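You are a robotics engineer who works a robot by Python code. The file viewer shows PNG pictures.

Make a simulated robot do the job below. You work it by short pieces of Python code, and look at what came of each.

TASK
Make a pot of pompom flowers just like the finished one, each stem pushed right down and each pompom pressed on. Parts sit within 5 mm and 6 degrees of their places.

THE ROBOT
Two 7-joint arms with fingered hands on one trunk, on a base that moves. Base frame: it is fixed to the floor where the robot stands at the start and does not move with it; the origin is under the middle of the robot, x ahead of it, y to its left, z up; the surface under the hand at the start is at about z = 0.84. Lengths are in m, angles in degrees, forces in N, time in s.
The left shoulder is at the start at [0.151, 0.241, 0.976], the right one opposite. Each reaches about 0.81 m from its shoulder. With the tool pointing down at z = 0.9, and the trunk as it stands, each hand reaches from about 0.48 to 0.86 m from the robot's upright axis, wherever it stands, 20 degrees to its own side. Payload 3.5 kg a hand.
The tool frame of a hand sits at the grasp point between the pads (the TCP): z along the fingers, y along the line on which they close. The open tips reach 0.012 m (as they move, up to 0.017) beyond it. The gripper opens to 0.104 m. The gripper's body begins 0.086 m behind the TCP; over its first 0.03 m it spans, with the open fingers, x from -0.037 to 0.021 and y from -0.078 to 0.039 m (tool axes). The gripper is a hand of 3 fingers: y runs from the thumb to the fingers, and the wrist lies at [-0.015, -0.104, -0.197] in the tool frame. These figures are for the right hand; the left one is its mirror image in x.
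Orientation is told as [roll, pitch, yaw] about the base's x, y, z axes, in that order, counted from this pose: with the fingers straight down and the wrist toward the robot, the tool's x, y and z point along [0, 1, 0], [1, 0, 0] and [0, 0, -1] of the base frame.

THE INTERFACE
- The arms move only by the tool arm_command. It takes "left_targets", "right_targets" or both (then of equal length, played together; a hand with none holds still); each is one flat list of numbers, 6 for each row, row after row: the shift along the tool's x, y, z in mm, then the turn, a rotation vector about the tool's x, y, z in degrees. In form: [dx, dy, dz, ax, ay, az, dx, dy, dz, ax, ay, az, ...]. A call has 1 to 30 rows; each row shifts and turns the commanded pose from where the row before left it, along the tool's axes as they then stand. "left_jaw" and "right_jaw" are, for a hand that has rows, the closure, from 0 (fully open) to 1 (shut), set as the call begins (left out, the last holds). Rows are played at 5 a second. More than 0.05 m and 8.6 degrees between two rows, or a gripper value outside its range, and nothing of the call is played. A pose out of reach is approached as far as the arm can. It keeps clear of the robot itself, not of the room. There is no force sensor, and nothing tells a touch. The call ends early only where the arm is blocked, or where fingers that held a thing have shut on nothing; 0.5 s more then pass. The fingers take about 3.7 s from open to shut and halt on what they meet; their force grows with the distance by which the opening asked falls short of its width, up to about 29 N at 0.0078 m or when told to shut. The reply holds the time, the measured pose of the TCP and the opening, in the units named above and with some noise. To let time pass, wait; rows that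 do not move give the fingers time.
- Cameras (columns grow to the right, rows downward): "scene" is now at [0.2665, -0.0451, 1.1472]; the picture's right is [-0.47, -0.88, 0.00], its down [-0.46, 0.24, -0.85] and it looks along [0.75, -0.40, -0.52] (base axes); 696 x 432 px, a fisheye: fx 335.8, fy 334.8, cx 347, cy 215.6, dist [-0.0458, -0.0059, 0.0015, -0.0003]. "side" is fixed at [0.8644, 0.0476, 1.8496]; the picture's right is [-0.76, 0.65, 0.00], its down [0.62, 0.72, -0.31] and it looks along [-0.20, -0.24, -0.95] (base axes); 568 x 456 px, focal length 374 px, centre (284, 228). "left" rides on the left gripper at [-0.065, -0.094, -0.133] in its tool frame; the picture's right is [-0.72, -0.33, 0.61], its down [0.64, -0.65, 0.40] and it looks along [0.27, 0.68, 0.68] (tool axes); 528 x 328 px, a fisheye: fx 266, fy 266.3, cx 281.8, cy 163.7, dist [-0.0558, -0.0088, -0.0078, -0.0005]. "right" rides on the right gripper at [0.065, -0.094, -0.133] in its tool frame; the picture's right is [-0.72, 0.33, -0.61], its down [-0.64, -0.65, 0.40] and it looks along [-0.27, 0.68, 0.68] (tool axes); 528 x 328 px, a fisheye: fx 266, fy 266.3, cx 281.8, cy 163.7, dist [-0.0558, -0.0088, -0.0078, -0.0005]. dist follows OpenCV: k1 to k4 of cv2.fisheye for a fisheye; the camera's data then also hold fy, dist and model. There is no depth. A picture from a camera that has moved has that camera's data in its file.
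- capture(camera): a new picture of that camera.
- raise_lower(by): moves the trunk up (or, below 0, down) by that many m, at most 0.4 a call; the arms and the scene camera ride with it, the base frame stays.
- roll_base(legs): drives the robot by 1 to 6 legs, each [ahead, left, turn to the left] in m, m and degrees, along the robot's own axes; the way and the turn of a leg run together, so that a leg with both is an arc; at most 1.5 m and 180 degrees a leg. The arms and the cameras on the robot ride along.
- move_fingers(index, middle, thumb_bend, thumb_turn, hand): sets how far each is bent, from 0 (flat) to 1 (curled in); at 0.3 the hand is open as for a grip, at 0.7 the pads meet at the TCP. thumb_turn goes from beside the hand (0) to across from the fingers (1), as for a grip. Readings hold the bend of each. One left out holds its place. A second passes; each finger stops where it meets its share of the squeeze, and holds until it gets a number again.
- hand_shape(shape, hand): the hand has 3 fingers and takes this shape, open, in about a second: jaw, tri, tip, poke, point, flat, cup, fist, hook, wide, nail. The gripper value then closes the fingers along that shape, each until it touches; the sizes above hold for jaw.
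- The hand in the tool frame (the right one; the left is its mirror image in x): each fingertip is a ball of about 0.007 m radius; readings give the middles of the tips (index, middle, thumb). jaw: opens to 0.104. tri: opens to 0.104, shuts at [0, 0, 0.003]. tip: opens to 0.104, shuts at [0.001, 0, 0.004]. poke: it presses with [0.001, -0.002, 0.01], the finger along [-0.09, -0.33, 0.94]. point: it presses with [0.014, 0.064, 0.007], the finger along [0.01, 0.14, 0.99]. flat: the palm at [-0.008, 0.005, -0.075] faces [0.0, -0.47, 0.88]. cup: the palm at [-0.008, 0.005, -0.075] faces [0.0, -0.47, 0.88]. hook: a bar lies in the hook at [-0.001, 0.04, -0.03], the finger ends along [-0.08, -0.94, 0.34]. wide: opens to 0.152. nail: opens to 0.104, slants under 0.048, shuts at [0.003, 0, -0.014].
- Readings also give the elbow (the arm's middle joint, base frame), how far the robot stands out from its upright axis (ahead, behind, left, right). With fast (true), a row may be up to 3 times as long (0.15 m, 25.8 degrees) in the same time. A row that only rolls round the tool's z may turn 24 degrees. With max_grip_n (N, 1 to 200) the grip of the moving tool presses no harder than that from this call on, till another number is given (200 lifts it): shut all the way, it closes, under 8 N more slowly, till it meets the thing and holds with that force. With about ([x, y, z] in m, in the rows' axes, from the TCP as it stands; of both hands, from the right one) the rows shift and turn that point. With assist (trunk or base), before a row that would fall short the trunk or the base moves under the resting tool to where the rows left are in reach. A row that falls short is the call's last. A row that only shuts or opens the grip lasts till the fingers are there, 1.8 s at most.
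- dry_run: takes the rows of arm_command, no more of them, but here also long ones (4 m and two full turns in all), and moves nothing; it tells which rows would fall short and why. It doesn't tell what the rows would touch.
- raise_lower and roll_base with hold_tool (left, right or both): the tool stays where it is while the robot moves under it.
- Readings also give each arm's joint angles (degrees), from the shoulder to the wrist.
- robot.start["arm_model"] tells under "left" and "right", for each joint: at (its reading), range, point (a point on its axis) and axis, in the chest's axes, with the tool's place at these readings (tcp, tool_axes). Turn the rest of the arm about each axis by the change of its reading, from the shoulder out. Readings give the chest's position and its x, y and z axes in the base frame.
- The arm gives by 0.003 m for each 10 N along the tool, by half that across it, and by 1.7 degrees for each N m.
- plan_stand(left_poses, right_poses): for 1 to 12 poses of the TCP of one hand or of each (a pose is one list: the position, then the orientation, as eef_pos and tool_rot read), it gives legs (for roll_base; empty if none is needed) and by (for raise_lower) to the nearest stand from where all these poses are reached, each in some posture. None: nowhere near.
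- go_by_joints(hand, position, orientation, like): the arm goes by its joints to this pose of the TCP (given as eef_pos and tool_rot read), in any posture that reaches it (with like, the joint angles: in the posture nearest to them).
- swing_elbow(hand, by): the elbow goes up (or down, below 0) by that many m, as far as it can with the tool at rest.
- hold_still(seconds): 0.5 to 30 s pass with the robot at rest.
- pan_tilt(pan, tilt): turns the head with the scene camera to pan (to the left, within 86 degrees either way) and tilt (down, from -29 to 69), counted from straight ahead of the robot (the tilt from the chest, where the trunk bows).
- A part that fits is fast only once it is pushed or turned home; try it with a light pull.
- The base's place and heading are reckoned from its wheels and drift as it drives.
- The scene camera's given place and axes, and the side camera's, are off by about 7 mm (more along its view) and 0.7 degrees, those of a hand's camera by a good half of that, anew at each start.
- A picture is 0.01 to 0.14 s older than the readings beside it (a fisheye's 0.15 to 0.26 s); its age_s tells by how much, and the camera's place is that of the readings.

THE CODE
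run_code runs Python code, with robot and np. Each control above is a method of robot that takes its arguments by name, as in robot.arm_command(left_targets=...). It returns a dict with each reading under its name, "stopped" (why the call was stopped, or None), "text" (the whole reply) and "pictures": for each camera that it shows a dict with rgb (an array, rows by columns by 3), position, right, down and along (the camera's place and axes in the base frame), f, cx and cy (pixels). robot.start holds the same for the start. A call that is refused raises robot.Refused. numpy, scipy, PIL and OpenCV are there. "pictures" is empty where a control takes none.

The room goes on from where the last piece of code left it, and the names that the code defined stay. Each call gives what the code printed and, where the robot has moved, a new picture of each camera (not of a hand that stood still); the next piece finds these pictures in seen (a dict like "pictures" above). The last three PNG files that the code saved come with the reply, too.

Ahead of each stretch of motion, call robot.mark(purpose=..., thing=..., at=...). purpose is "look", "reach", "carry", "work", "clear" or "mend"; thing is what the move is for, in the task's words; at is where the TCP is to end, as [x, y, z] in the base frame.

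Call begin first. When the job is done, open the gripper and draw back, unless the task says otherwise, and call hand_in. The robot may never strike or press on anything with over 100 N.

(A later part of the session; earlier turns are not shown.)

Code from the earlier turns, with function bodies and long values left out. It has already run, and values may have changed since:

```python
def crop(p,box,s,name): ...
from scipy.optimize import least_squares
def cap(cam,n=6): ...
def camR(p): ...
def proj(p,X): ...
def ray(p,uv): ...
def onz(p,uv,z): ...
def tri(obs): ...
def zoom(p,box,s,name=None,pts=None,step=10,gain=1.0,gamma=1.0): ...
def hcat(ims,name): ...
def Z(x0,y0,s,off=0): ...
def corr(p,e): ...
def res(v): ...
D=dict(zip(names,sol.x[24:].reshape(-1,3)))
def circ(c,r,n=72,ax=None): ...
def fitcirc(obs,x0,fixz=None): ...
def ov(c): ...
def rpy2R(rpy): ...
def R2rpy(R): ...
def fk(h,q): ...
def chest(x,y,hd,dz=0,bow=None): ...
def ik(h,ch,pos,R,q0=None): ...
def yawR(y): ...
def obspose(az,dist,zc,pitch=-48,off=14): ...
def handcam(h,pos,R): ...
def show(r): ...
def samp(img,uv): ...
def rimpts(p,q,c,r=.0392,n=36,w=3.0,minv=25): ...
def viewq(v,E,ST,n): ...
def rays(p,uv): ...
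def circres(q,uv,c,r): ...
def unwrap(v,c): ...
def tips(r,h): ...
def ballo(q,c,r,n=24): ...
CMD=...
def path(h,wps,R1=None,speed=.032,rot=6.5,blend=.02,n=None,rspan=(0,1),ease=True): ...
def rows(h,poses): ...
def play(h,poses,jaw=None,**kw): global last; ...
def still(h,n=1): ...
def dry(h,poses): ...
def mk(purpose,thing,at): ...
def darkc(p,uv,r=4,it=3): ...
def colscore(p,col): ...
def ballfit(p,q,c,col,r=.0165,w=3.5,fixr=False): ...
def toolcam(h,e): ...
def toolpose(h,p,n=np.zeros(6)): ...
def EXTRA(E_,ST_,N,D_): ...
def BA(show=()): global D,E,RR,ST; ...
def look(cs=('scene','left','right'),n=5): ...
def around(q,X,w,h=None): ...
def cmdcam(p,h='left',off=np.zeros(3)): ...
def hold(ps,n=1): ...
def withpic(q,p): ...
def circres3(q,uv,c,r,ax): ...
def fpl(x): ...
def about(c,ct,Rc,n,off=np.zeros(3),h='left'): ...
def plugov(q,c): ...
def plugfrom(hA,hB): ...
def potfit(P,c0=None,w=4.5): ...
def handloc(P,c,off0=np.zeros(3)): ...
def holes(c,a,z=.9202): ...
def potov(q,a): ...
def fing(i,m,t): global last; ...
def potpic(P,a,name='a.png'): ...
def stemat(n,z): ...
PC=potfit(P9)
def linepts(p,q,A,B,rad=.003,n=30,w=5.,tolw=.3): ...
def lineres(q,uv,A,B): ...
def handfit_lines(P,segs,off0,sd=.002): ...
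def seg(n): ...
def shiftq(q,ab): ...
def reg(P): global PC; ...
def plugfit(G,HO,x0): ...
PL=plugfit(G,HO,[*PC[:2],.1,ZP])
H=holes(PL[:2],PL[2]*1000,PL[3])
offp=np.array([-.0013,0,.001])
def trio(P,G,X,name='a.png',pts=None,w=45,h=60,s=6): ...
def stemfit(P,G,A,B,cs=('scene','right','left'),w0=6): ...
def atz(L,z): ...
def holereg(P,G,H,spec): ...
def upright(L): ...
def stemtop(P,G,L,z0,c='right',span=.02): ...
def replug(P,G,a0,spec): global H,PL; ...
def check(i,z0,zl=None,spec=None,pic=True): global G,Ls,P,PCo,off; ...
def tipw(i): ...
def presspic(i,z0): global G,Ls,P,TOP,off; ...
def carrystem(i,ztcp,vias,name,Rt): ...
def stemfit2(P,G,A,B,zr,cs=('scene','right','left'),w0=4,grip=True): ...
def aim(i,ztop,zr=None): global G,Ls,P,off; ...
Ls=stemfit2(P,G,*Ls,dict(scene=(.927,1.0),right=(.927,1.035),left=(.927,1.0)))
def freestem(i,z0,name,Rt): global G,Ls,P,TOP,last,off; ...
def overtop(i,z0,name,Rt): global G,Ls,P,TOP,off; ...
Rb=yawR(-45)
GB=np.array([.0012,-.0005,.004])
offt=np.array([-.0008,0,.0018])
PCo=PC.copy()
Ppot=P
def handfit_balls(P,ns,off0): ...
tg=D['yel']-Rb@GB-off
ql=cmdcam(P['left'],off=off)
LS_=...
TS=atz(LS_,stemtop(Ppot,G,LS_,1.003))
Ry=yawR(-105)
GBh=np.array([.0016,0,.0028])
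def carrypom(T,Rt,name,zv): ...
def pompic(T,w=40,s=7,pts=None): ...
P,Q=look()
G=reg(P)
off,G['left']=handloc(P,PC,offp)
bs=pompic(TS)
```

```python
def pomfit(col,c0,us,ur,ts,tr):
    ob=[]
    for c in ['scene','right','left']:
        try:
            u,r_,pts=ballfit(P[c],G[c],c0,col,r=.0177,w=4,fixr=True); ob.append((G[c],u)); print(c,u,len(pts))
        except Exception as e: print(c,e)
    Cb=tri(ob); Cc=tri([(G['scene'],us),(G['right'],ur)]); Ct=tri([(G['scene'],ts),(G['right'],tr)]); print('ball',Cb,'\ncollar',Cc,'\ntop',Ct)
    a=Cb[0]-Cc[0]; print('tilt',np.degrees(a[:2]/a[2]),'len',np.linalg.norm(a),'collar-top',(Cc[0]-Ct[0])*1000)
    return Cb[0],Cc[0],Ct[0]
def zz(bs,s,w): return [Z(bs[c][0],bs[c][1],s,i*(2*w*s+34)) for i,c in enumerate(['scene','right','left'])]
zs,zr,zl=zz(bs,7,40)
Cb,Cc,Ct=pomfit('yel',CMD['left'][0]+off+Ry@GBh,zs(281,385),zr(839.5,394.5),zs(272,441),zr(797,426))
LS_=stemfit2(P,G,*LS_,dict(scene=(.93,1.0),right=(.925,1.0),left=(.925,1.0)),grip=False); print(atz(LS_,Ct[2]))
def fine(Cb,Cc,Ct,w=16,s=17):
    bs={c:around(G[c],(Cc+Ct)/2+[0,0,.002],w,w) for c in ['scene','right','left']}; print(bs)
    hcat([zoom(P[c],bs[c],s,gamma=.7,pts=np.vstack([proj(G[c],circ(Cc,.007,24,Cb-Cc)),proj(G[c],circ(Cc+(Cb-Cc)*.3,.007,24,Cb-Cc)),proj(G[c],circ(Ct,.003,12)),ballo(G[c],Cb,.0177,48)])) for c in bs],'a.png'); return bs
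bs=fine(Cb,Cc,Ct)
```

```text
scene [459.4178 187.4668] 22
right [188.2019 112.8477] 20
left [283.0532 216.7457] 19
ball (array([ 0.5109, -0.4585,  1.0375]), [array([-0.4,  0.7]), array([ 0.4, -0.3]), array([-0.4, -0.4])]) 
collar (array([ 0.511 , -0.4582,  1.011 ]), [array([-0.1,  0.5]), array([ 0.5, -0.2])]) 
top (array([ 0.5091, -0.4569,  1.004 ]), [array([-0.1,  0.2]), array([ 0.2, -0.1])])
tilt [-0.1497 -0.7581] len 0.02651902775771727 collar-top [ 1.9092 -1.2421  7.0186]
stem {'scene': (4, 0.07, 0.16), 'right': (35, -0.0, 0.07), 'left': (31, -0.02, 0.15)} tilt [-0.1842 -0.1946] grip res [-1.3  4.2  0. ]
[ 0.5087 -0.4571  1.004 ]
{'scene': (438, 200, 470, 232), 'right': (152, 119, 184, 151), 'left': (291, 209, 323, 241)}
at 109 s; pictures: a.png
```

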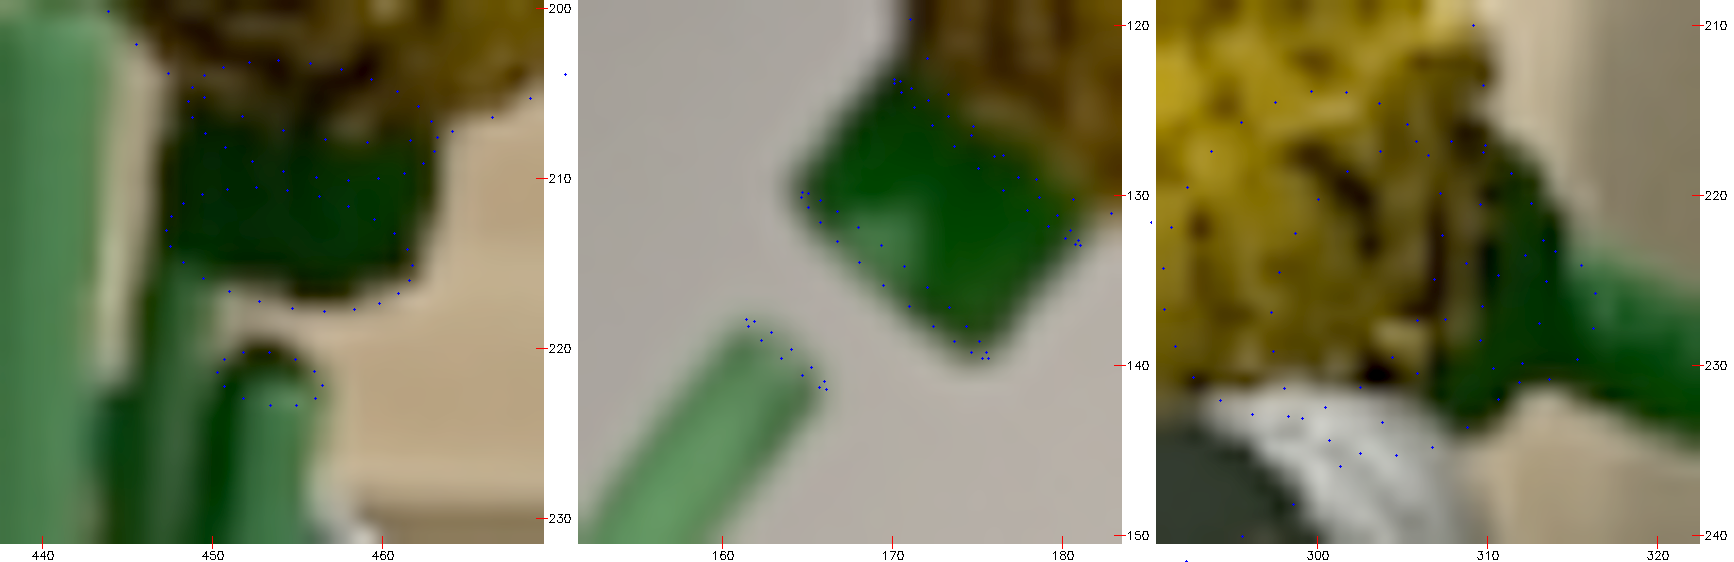

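```python
d=np.r_[(Ct-Cc)[:2],-.0045]; p_,R_=CMD['left']
play('left',hold([(p_+d*.6,R_),(p_+d,R_)]))
P,Q=look(); G=reg(P); off,G['left']=handloc(P,PC,off); print(off)
Cb=Cb+d;Cc=Cc+d; bs=fine(Cb,Cc,Ct)
```

```text
left t 110.1 stop None pos [0.5074, -0.457, 1.0342] err mm [-0.4 -2.  -1.2] rot [0.0, 0.0, -105.0] cmd [   0.    0. -105.] open 0.0286
   tips [[-0.0055, 0.0211, 0.0035], [0.0106, 0.0201, 0.0035], [-0.0001, -0.023, 0.0021]] elbow [0.5158, -0.1251, 1.0882] q [130.9, 6.2, -65.9, 68.2, 109.7, -84.9, -13.9] chest [0.1481, -0.253, 0.9824]
pot [ 0.4883 -0.4527  0.9291]
[-0.0008 -0.0008 -0.0002]
{'scene': (437, 202, 469, 234), 'right': (149, 120, 181, 152), 'left': (289, 209, 321, 241)}
at 110 s; pictures: scene, left, side, a.png
```

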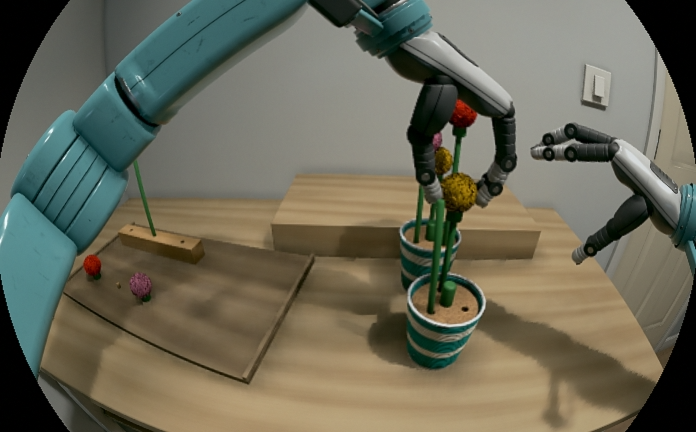

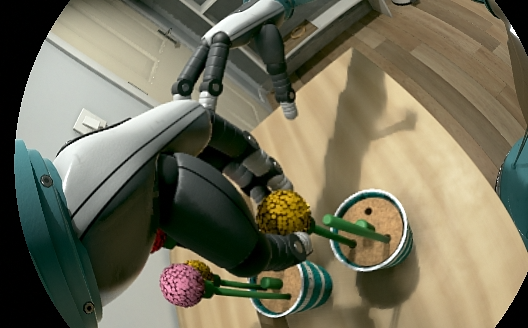

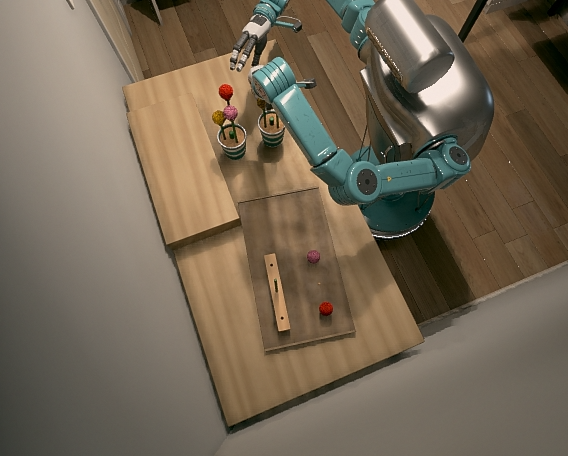

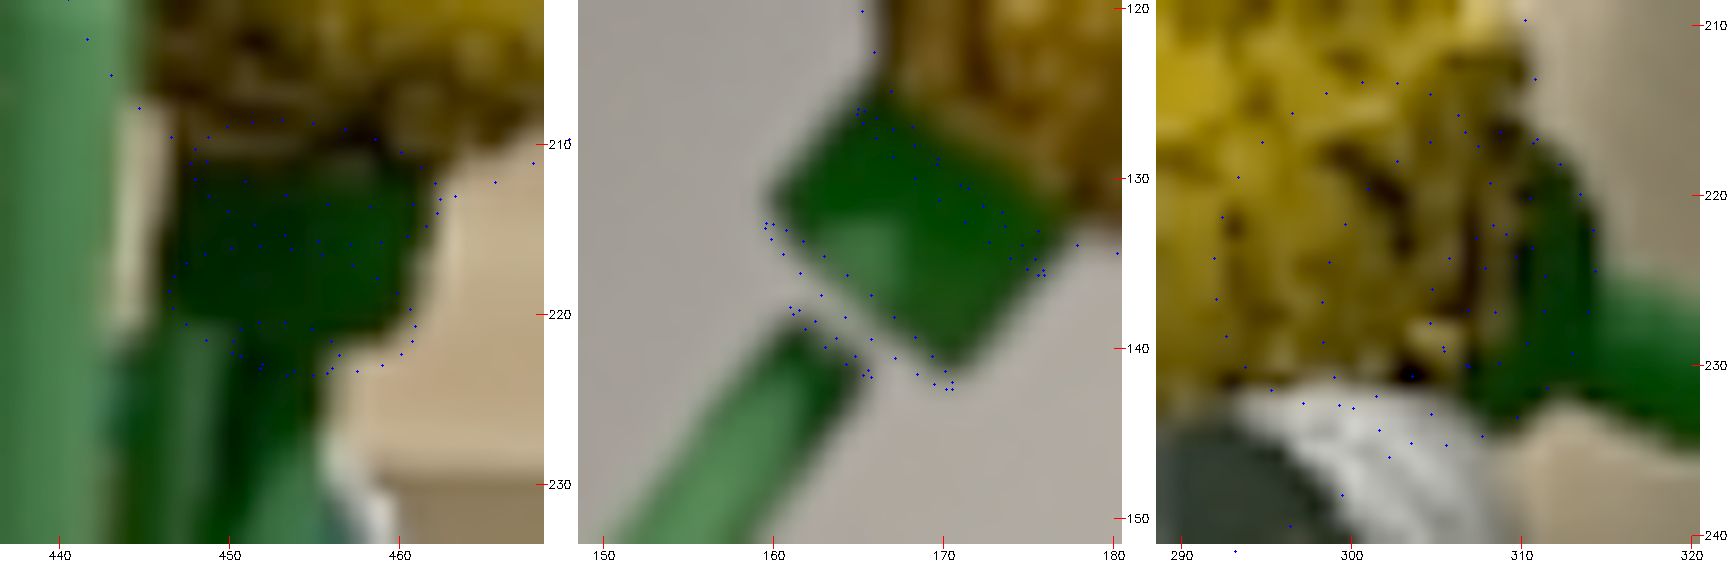

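```python
p_,R_=CMD['left']
mk('work','yellow pompom',p_-[0,0,.012])
play('left',hold([(p_-[0,0,d],R_) for d in (.002,.0045,.0075,.010,.0125)]))
def pomstate(col,i,c0,pic=True):
    global P,G,off,Cb,Ls,PCo
    PCo=PC.copy(); P,Q=look(); G=reg(P); off,G['left']=handloc(P,PC,off); print('off',off)
    Cb=np.array(c0)
    for it in range(2):
        ob=[]
        for c in ['scene','right']:
            u,r_,pts=ballfit(P[c],G[c],Cb,col,r=.0177,w=5,fixr=True); ob.append((G[c],u))
        Cb,e=tri(ob)
    print('ball',Cb,e,'from hole',(Cb-H[i])*1000)
    if pic:
        pts=np.array([[*H[i][:2],z] for z in np.arange(.92,Cb[2],.01)]+list(H)+[[*PL[:2],.944]])
        hh=int((Cb[2]-.9)*520)+12
        bs={c:around(G[c],np.r_[(H[i][:2]+PC[:2])/2,(Cb[2]+.93)/2],int(hh*k),hh) for c,k in [('scene',.65),('right',.95),('left',.95)]}; print(bs)
        hcat([zoom(P[c],bs[c],4,pts=np.vstack([proj(G[c],pts),ballo(G[c],Cb,.0177)])) for c in bs],'a.png')
pomstate('yel',2,Cb-[0,0,.011])
```

```text
left t 111.4 stop None pos [0.5072, -0.4557, 1.0227] err mm [-0.6 -0.7 -0.2] rot [0.0, 0.0, -105.0] cmd [   0.    0. -105.] open 0.0286
   tips [[-0.0055, 0.0211, 0.0035], [0.0106, 0.0201, 0.0035], [-0.0001, -0.023, 0.0021]] elbow [0.5203, -0.117, 1.0784] q [129.4, 7.2, -66.2, 70.7, 108.8, -83.7, -13.2] chest [0.1481, -0.2531, 0.9823]
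pot [ 0.4883 -0.4527  0.9291]
off [-0.0014  0.0002  0.0021]
ball [ 0.5092 -0.4559  1.0234] [array([-0.1,  0.4]), array([ 0.3, -0.2])] from hole [  1.0157   1.3725 103.8731]
{'scene': (403, 176, 501, 328), 'right': (67, 83, 211, 235), 'left': (256, 145, 400, 297)}
at 111 s; pictures: scene, left, side, a.png
```

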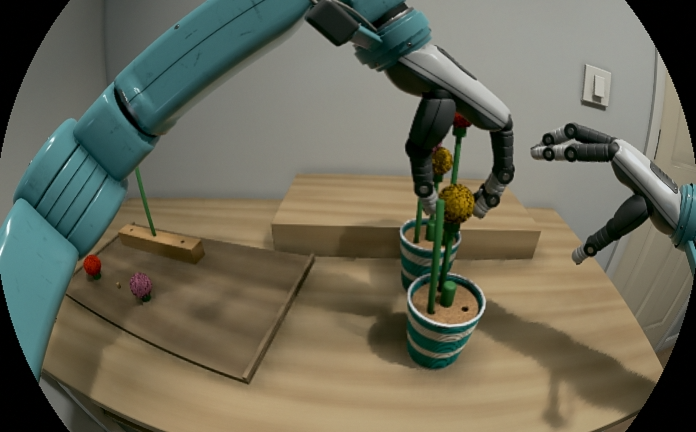

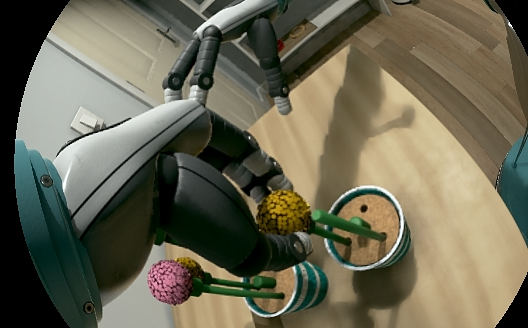

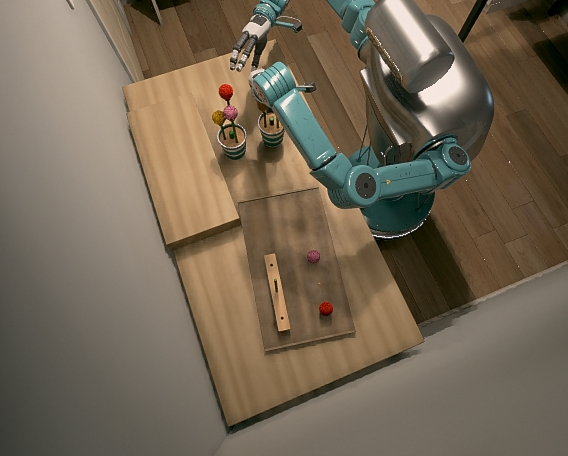

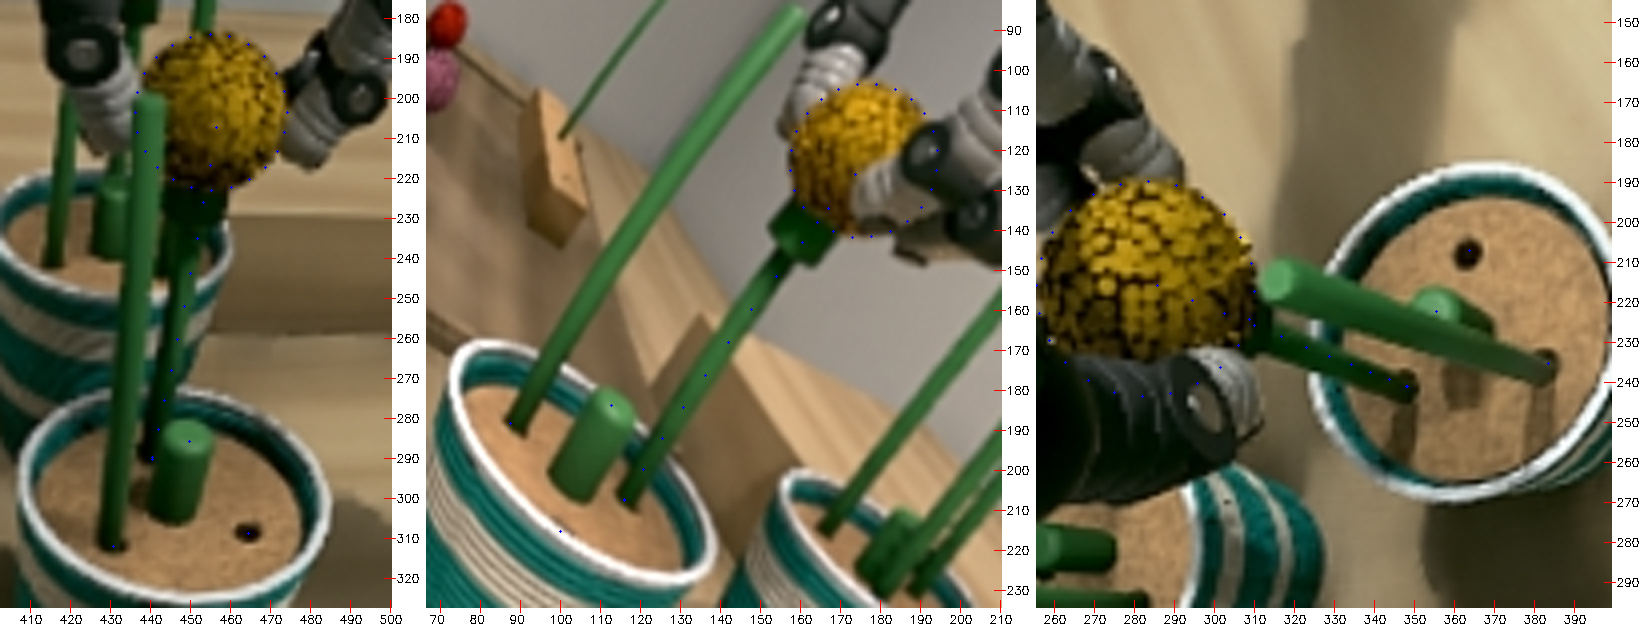

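```python
fing(.61,.61,.612)
p_,R_=CMD['left']; p_=p_+[0,-.0006,0]
play('left',hold([(p_-[0,0,d],R_) for d in (.002,.004,.006)]))
pomstate('yel',2,Cb-[0,0,.002])
```

```text
fingers t 112.7 None [0.59, 0.59, 0.63, 1.0] [[-0.0049, 0.0223, 0.0039], [0.0125, 0.0212, 0.0043], [0.0005, -0.0216, 0.0045]] 0.029 [-1.  -0.7 -0.1]
left t 114.0 stop None pos [0.5065, -0.4571, 1.0184] err mm [-1.3 -1.5  1.5] rot [0.0, 0.0, -105.0] cmd [   0.    0. -105.] open 0.0267
   tips [[-0.0059, 0.0181, 0.0042], [0.0101, 0.0158, 0.0034], [0.0011, -0.0228, 0.0044]] elbow [0.5211, -0.1183, 1.0757] q [128.8, 7.3, -66.4, 71.5, 108.4, -83.2, -13.0] chest [0.1479, -0.253, 0.9824]
pot [ 0.4884 -0.4527  0.929 ]
off [-0.0017 -0.0002  0.001 ]
ball [ 0.5066 -0.4546  1.0207] [array([-0.2,  0.7]), array([ 0.6, -0.3])] from hole [ -1.625    2.6434 101.0951]
{'scene': (404, 179, 500, 327), 'right': (68, 86, 208, 234), 'left': (255, 147, 395, 295)}
at 114 s; pictures: scene, left, side, a.png
```

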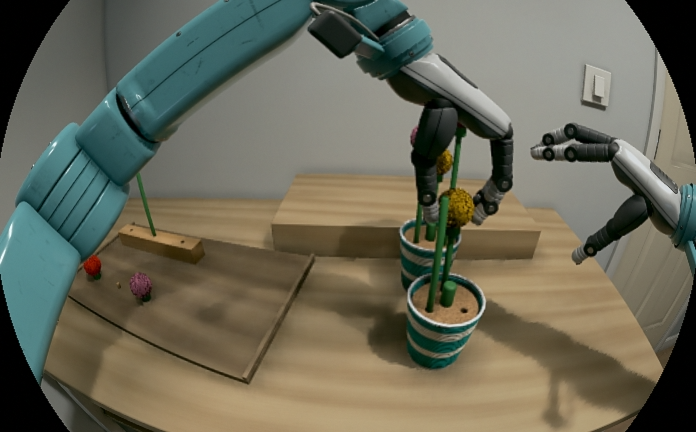

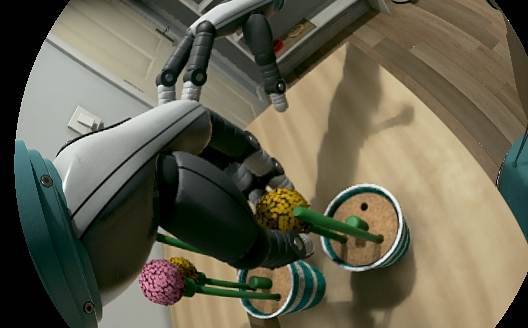

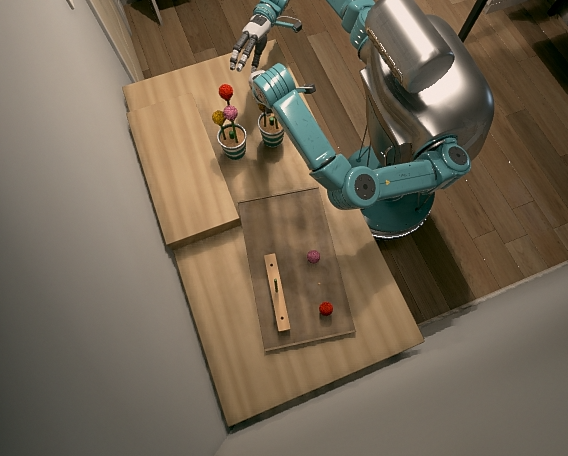

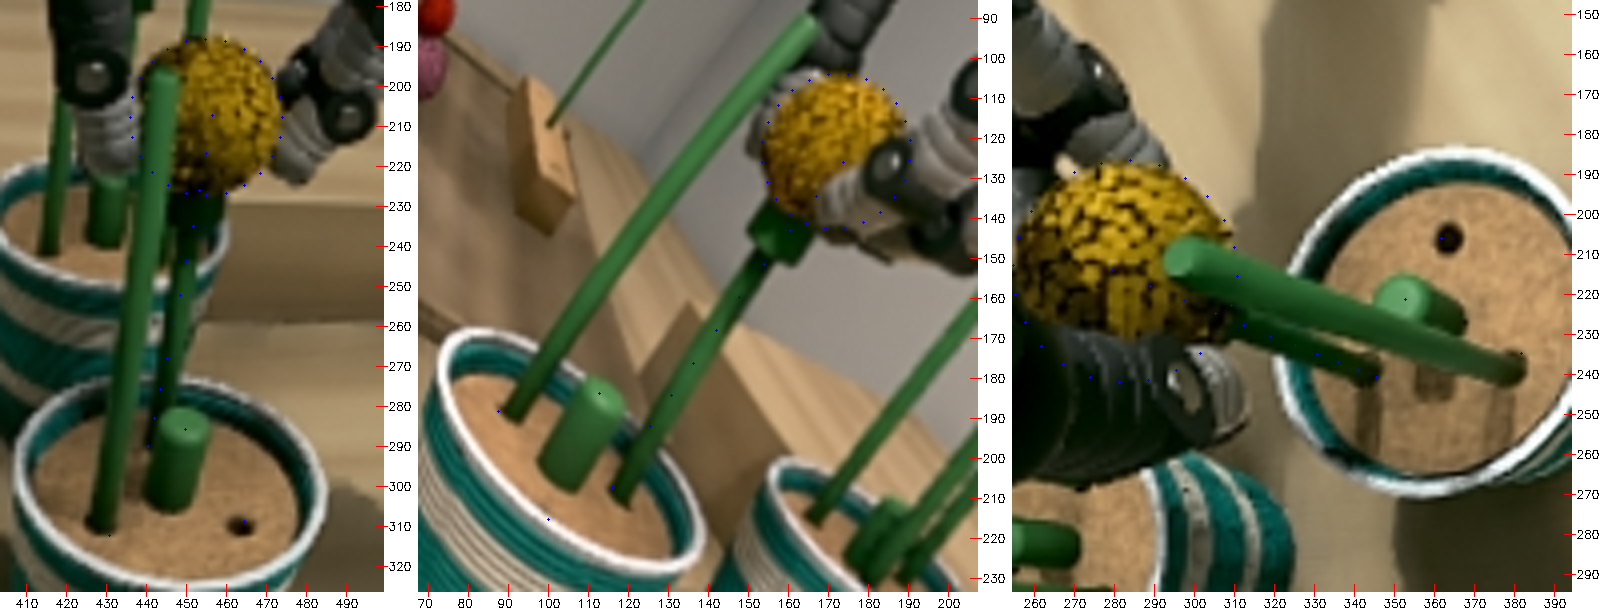

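```python
def plug_knob(uh=None):
    global PL,H
    ob=[]
    for c in ['scene','left']:
        if c in G: ob.append((G[c],darkc(P[c],proj(G[c],H[1])[0],6,it=8)))
    h1=tri(ob) if len(ob)>1 else (onz(*ob[0],.9196),); print('hole1',h1,onz(*ob[0],.9196)); return onz(*ob[0],.9196)
h1=plug_knob()
LS_=stemfit2(P,G,H[2]+[0,-.002,.003],Cb,dict(scene=(.93,.99),right=(.925,.99),left=(.925,.99)),grip=False); print('S base',atz(LS_,.92),'at ball',atz(LS_,Cb[2]),Cb)
kt=tri([(G['scene'],Z(404,179,4)(184,424)),(G['right'],Z(68,86,4,418)(599,396))]); print('knob',kt,PC)
hcat([zoom(P['scene'],(405,265,490,335),9,pts=proj(G['scene'],circ([*PC[:2],.9196],.0355))),zoom(P['right'],(70,160,145,235),9,pts=proj(G['right'],circ([*PC[:2],.9196],.0355)))],'a.png');
```

```text
hole1 (array([ 0.4726, -0.4667,  0.9191]), [array([-0.1,  0. ]), array([-0. , -0.1])]) [ 0.4722 -0.4664  0.9196]
stem {'scene': (10, 0.15, 0.39), 'right': (33, -0.01, 0.08), 'left': (11, -0.06, 0.14)} tilt [-1.0873  2.5178] grip res [-0.6  4.5  0. ]
S base [ 0.5089 -0.4594  0.92  ] at ball [ 0.507  -0.455   1.0207] [ 0.5066 -0.4546  1.0207]
knob (array([ 0.4888, -0.4529,  0.9438]), [array([-0.1,  0.8]), array([ 0.7, -0.3])]) [ 0.4884 -0.4527  0.9288]
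at 114 s; pictures: a.png
```

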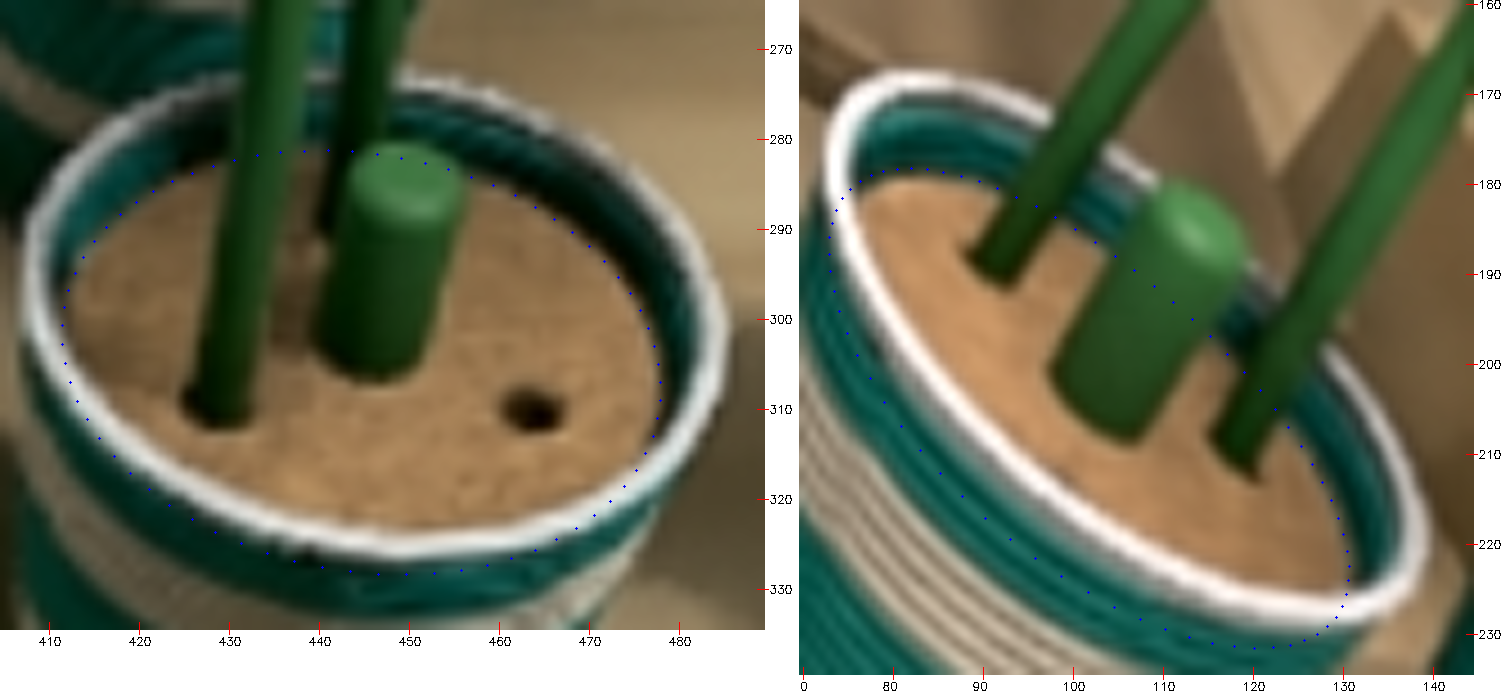

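```python
PL=np.array([.4884,-.4529,.101,.9196]); H=holes(PL[:2],PL[2]*1000,PL[3]); print(H)
p_,R_=CMD['left']; dh=np.r_[(atz(LS_,.92)-atz(LS_,Cb[2]))[:2],0]
play('left',hold([(p_+dh*k-[0,0,d],R_) for d,k in [(0,.5),(.001,1),(.0025,1),(.004,1)]]))
pomstate('yel',2,Cb+dh)
```

```text
[[ 0.4844 -0.4323  0.9196]
 [ 0.4726 -0.4667  0.9196]
 [ 0.5083 -0.4597  0.9196]]
left t 115.5 stop None pos [0.5089, -0.4599, 1.0139] err mm [-0.8  0.1  1. ] rot [0.0, 0.0, -105.0] cmd [   0.    0. -105.] open 0.026
   tips [[-0.006, 0.0225, 0.0043], [0.0116, 0.0204, 0.0039], [0.0001, -0.0178, 0.0042]] elbow [0.5224, -0.1215, 1.0723] q [128.2, 7.0, -66.6, 71.2, 107.9, -82.9, -13.3] chest [0.1481, -0.2531, 0.9823]
pot [ 0.4883 -0.4527  0.929 ]
off [-0.0018  0.0009  0.0002]
ball [ 0.5055 -0.4604  1.0211] [array([-0.2,  0.7]), array([ 0.7, -0.3])] from hole [ -2.7492  -0.6403 101.4966]
{'scene': (405, 179, 501, 327), 'right': (69, 87, 209, 235), 'left': (255, 145, 395, 293)}
at 115 s; pictures: scene, left, side, a.png
```

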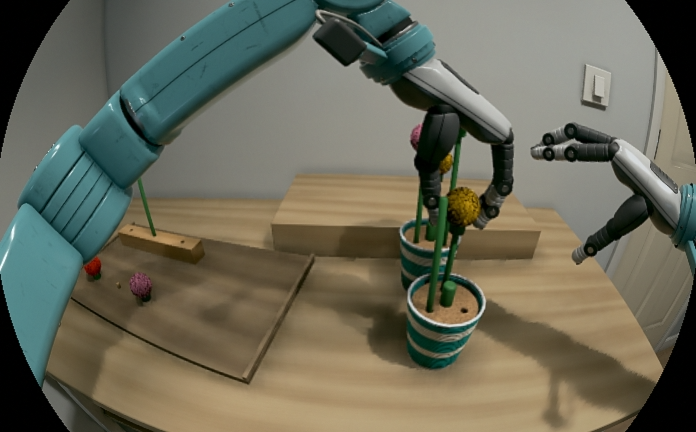

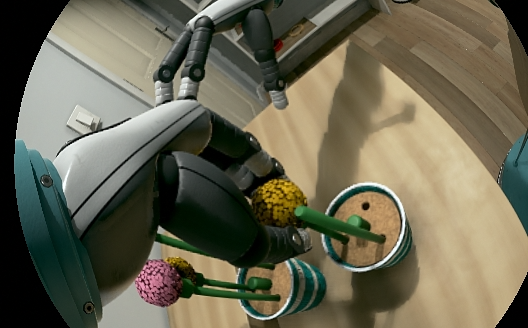

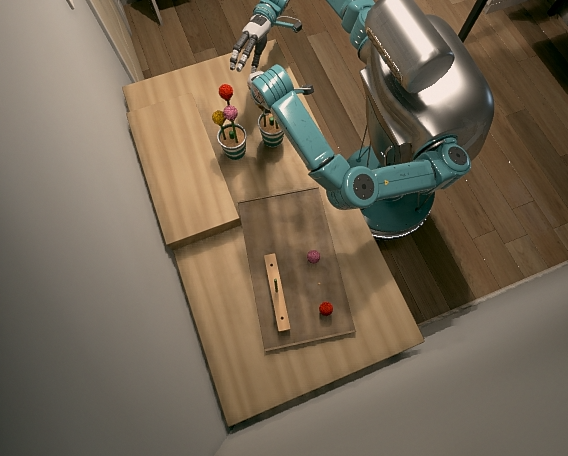

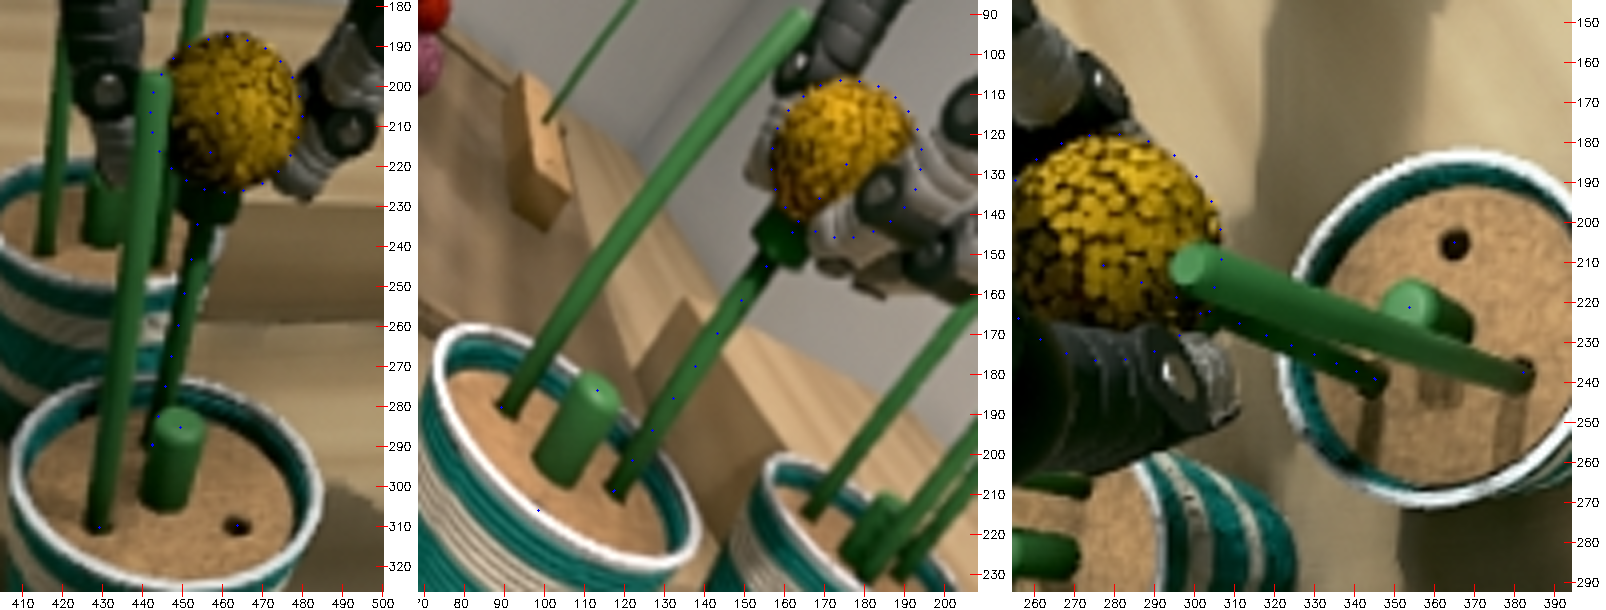

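```python
Pseat=P; Gseat=G
p_,R_=CMD['left']
play('left',hold([(p_+[.0007*k,0,d],R_) for k,d in [(1,.002),(2,.004),(3,.006)]],2))
pomstate('yel',2,Cb+[.002,0,.003])
```

```text
left t 116.6 stop None pos [0.5119, -0.4606, 1.0205] err mm [ 0.1 -0.6  1.6] rot [-0.1, 0.0, -105.0] cmd [   0.    0. -105.] open 0.0224
   tips [[-0.0057, 0.0176, 0.0032], [0.0108, 0.0195, 0.0043], [0.0004, -0.0202, 0.0037]] elbow [0.5162, -0.1234, 1.0773] q [129.0, 6.2, -66.2, 69.1, 108.3, -83.8, -14.2] chest [0.1481, -0.253, 0.9824]
pot [ 0.4883 -0.4527  0.9291]
off [-0.0016  0.0001  0.0011]
ball [ 0.5078 -0.4595  1.0249] [array([ 1. , -3.1]), array([-2.9,  1.3])] from hole [ -0.4467   0.2535 105.3312]
{'scene': (404, 175, 502, 327), 'right': (68, 83, 212, 235), 'left': (259, 143, 403, 295)}
at 117 s; pictures: scene, left, side, a.png
```

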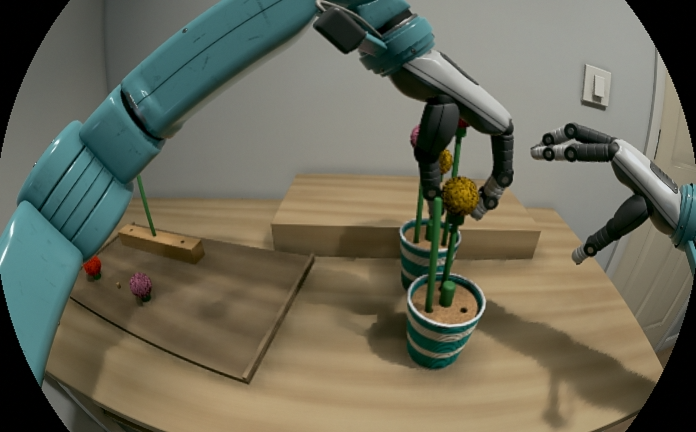

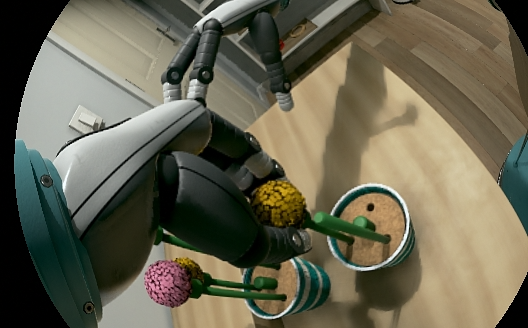

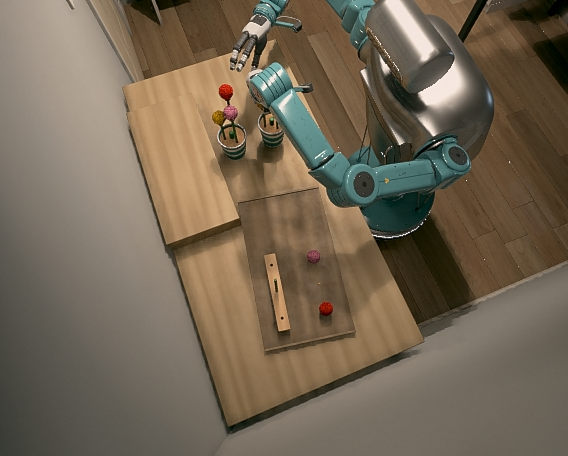

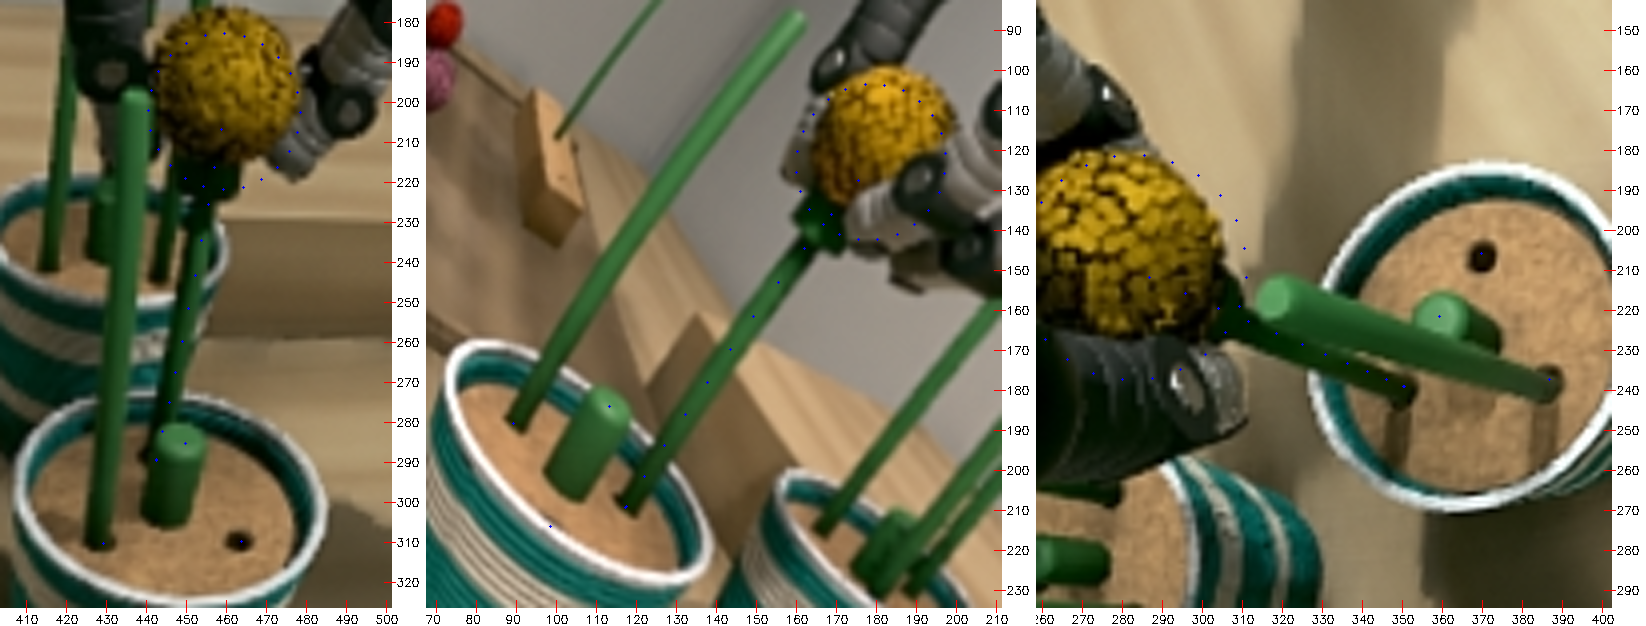

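```python
pomstate('yel',2,[.509,-.459,1.031],pic=False)
hcat([zoom(Pseat['right'],(105,120,185,220),9,gamma=.6),zoom(P['right'],(105,120,185,220),9,gamma=.6)],'a.png')
hcat([zoom(Pseat['scene'],(410,205,485,325),8,gamma=.6),zoom(P['scene'],(410,205,485,325),8,gamma=.6)],'b.png');
```

```text
pot [ 0.4883 -0.4527  0.9291]
off [-0.0016  0.      0.001 ]
ball [ 0.5089 -0.4591  1.0305] [array([-0.2,  0.7]), array([ 0.6, -0.3])] from hole [  0.6684   0.6506 110.8819]
at 117 s; pictures: a.png, b.png
```

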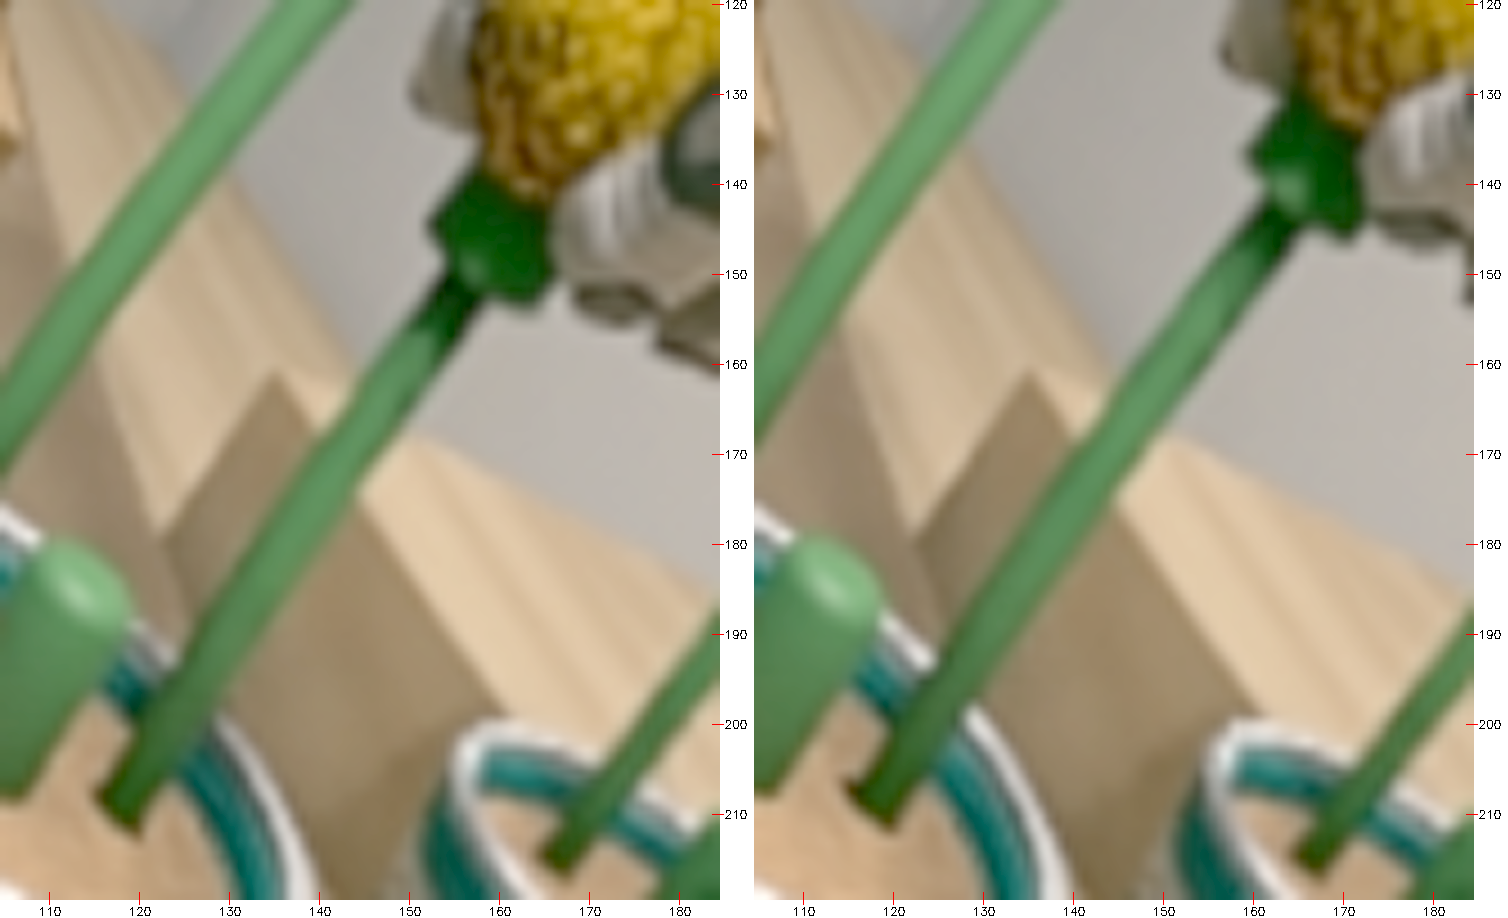

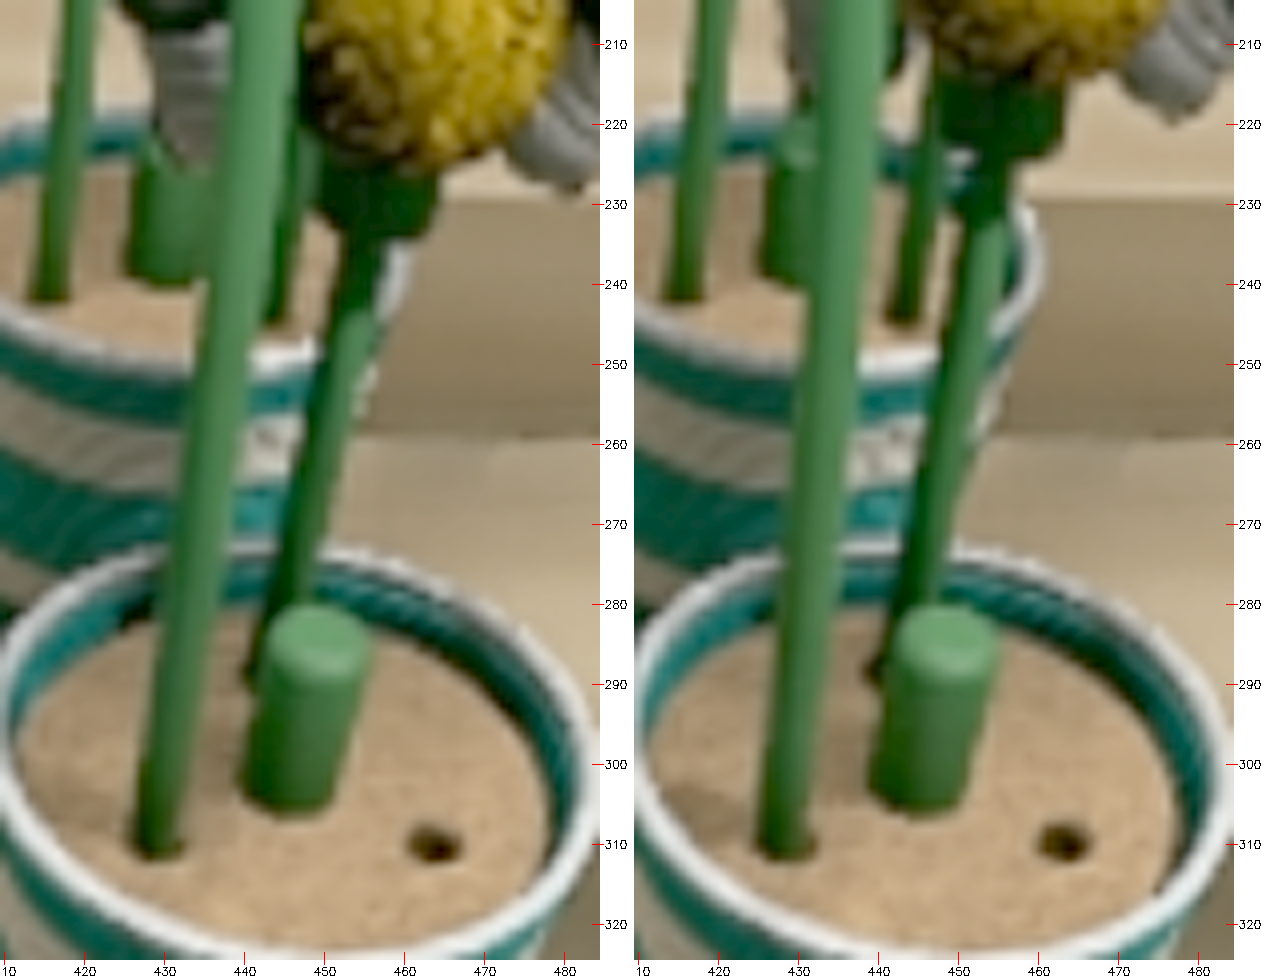

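```python
p_,R_=CMD['left']
play('left',hold([(p_+[0,0,d],R_) for d in (.002,.004)]))
pomstate('yel',2,Cb+[0,0,.004],pic=False)
hcat([zoom(P['right'],(105,95,205,220),6,gamma=.7),zoom(P['scene'],(410,165,500,325),5,gamma=.7)],'a.png');
```

```text
left t 117.3 stop None pos [0.5107, -0.4591, 1.0235] err mm [-1.1  0.9  0.6] rot [0.0, 0.0, -105.0] cmd [   0.    0. -105.] open 0.0224
   tips [[-0.0057, 0.0176, 0.0032], [0.0108, 0.0195, 0.0043], [0.0004, -0.0202, 0.0037]] elbow [0.5192, -0.1225, 1.075] q [129.3, 6.3, -65.9, 69.0, 108.4, -84.1, -14.1] chest [0.148, -0.253, 0.9824]
pot [ 0.4883 -0.4527  0.9291]
off [-0.0019  0.0003 -0.0014]
ball [ 0.5084 -0.4589  1.0325] [array([-0.3,  1. ]), array([ 0.9, -0.4])] from hole [  0.1257   0.7901 112.8721]
at 117 s; pictures: scene, left, side, a.png
```

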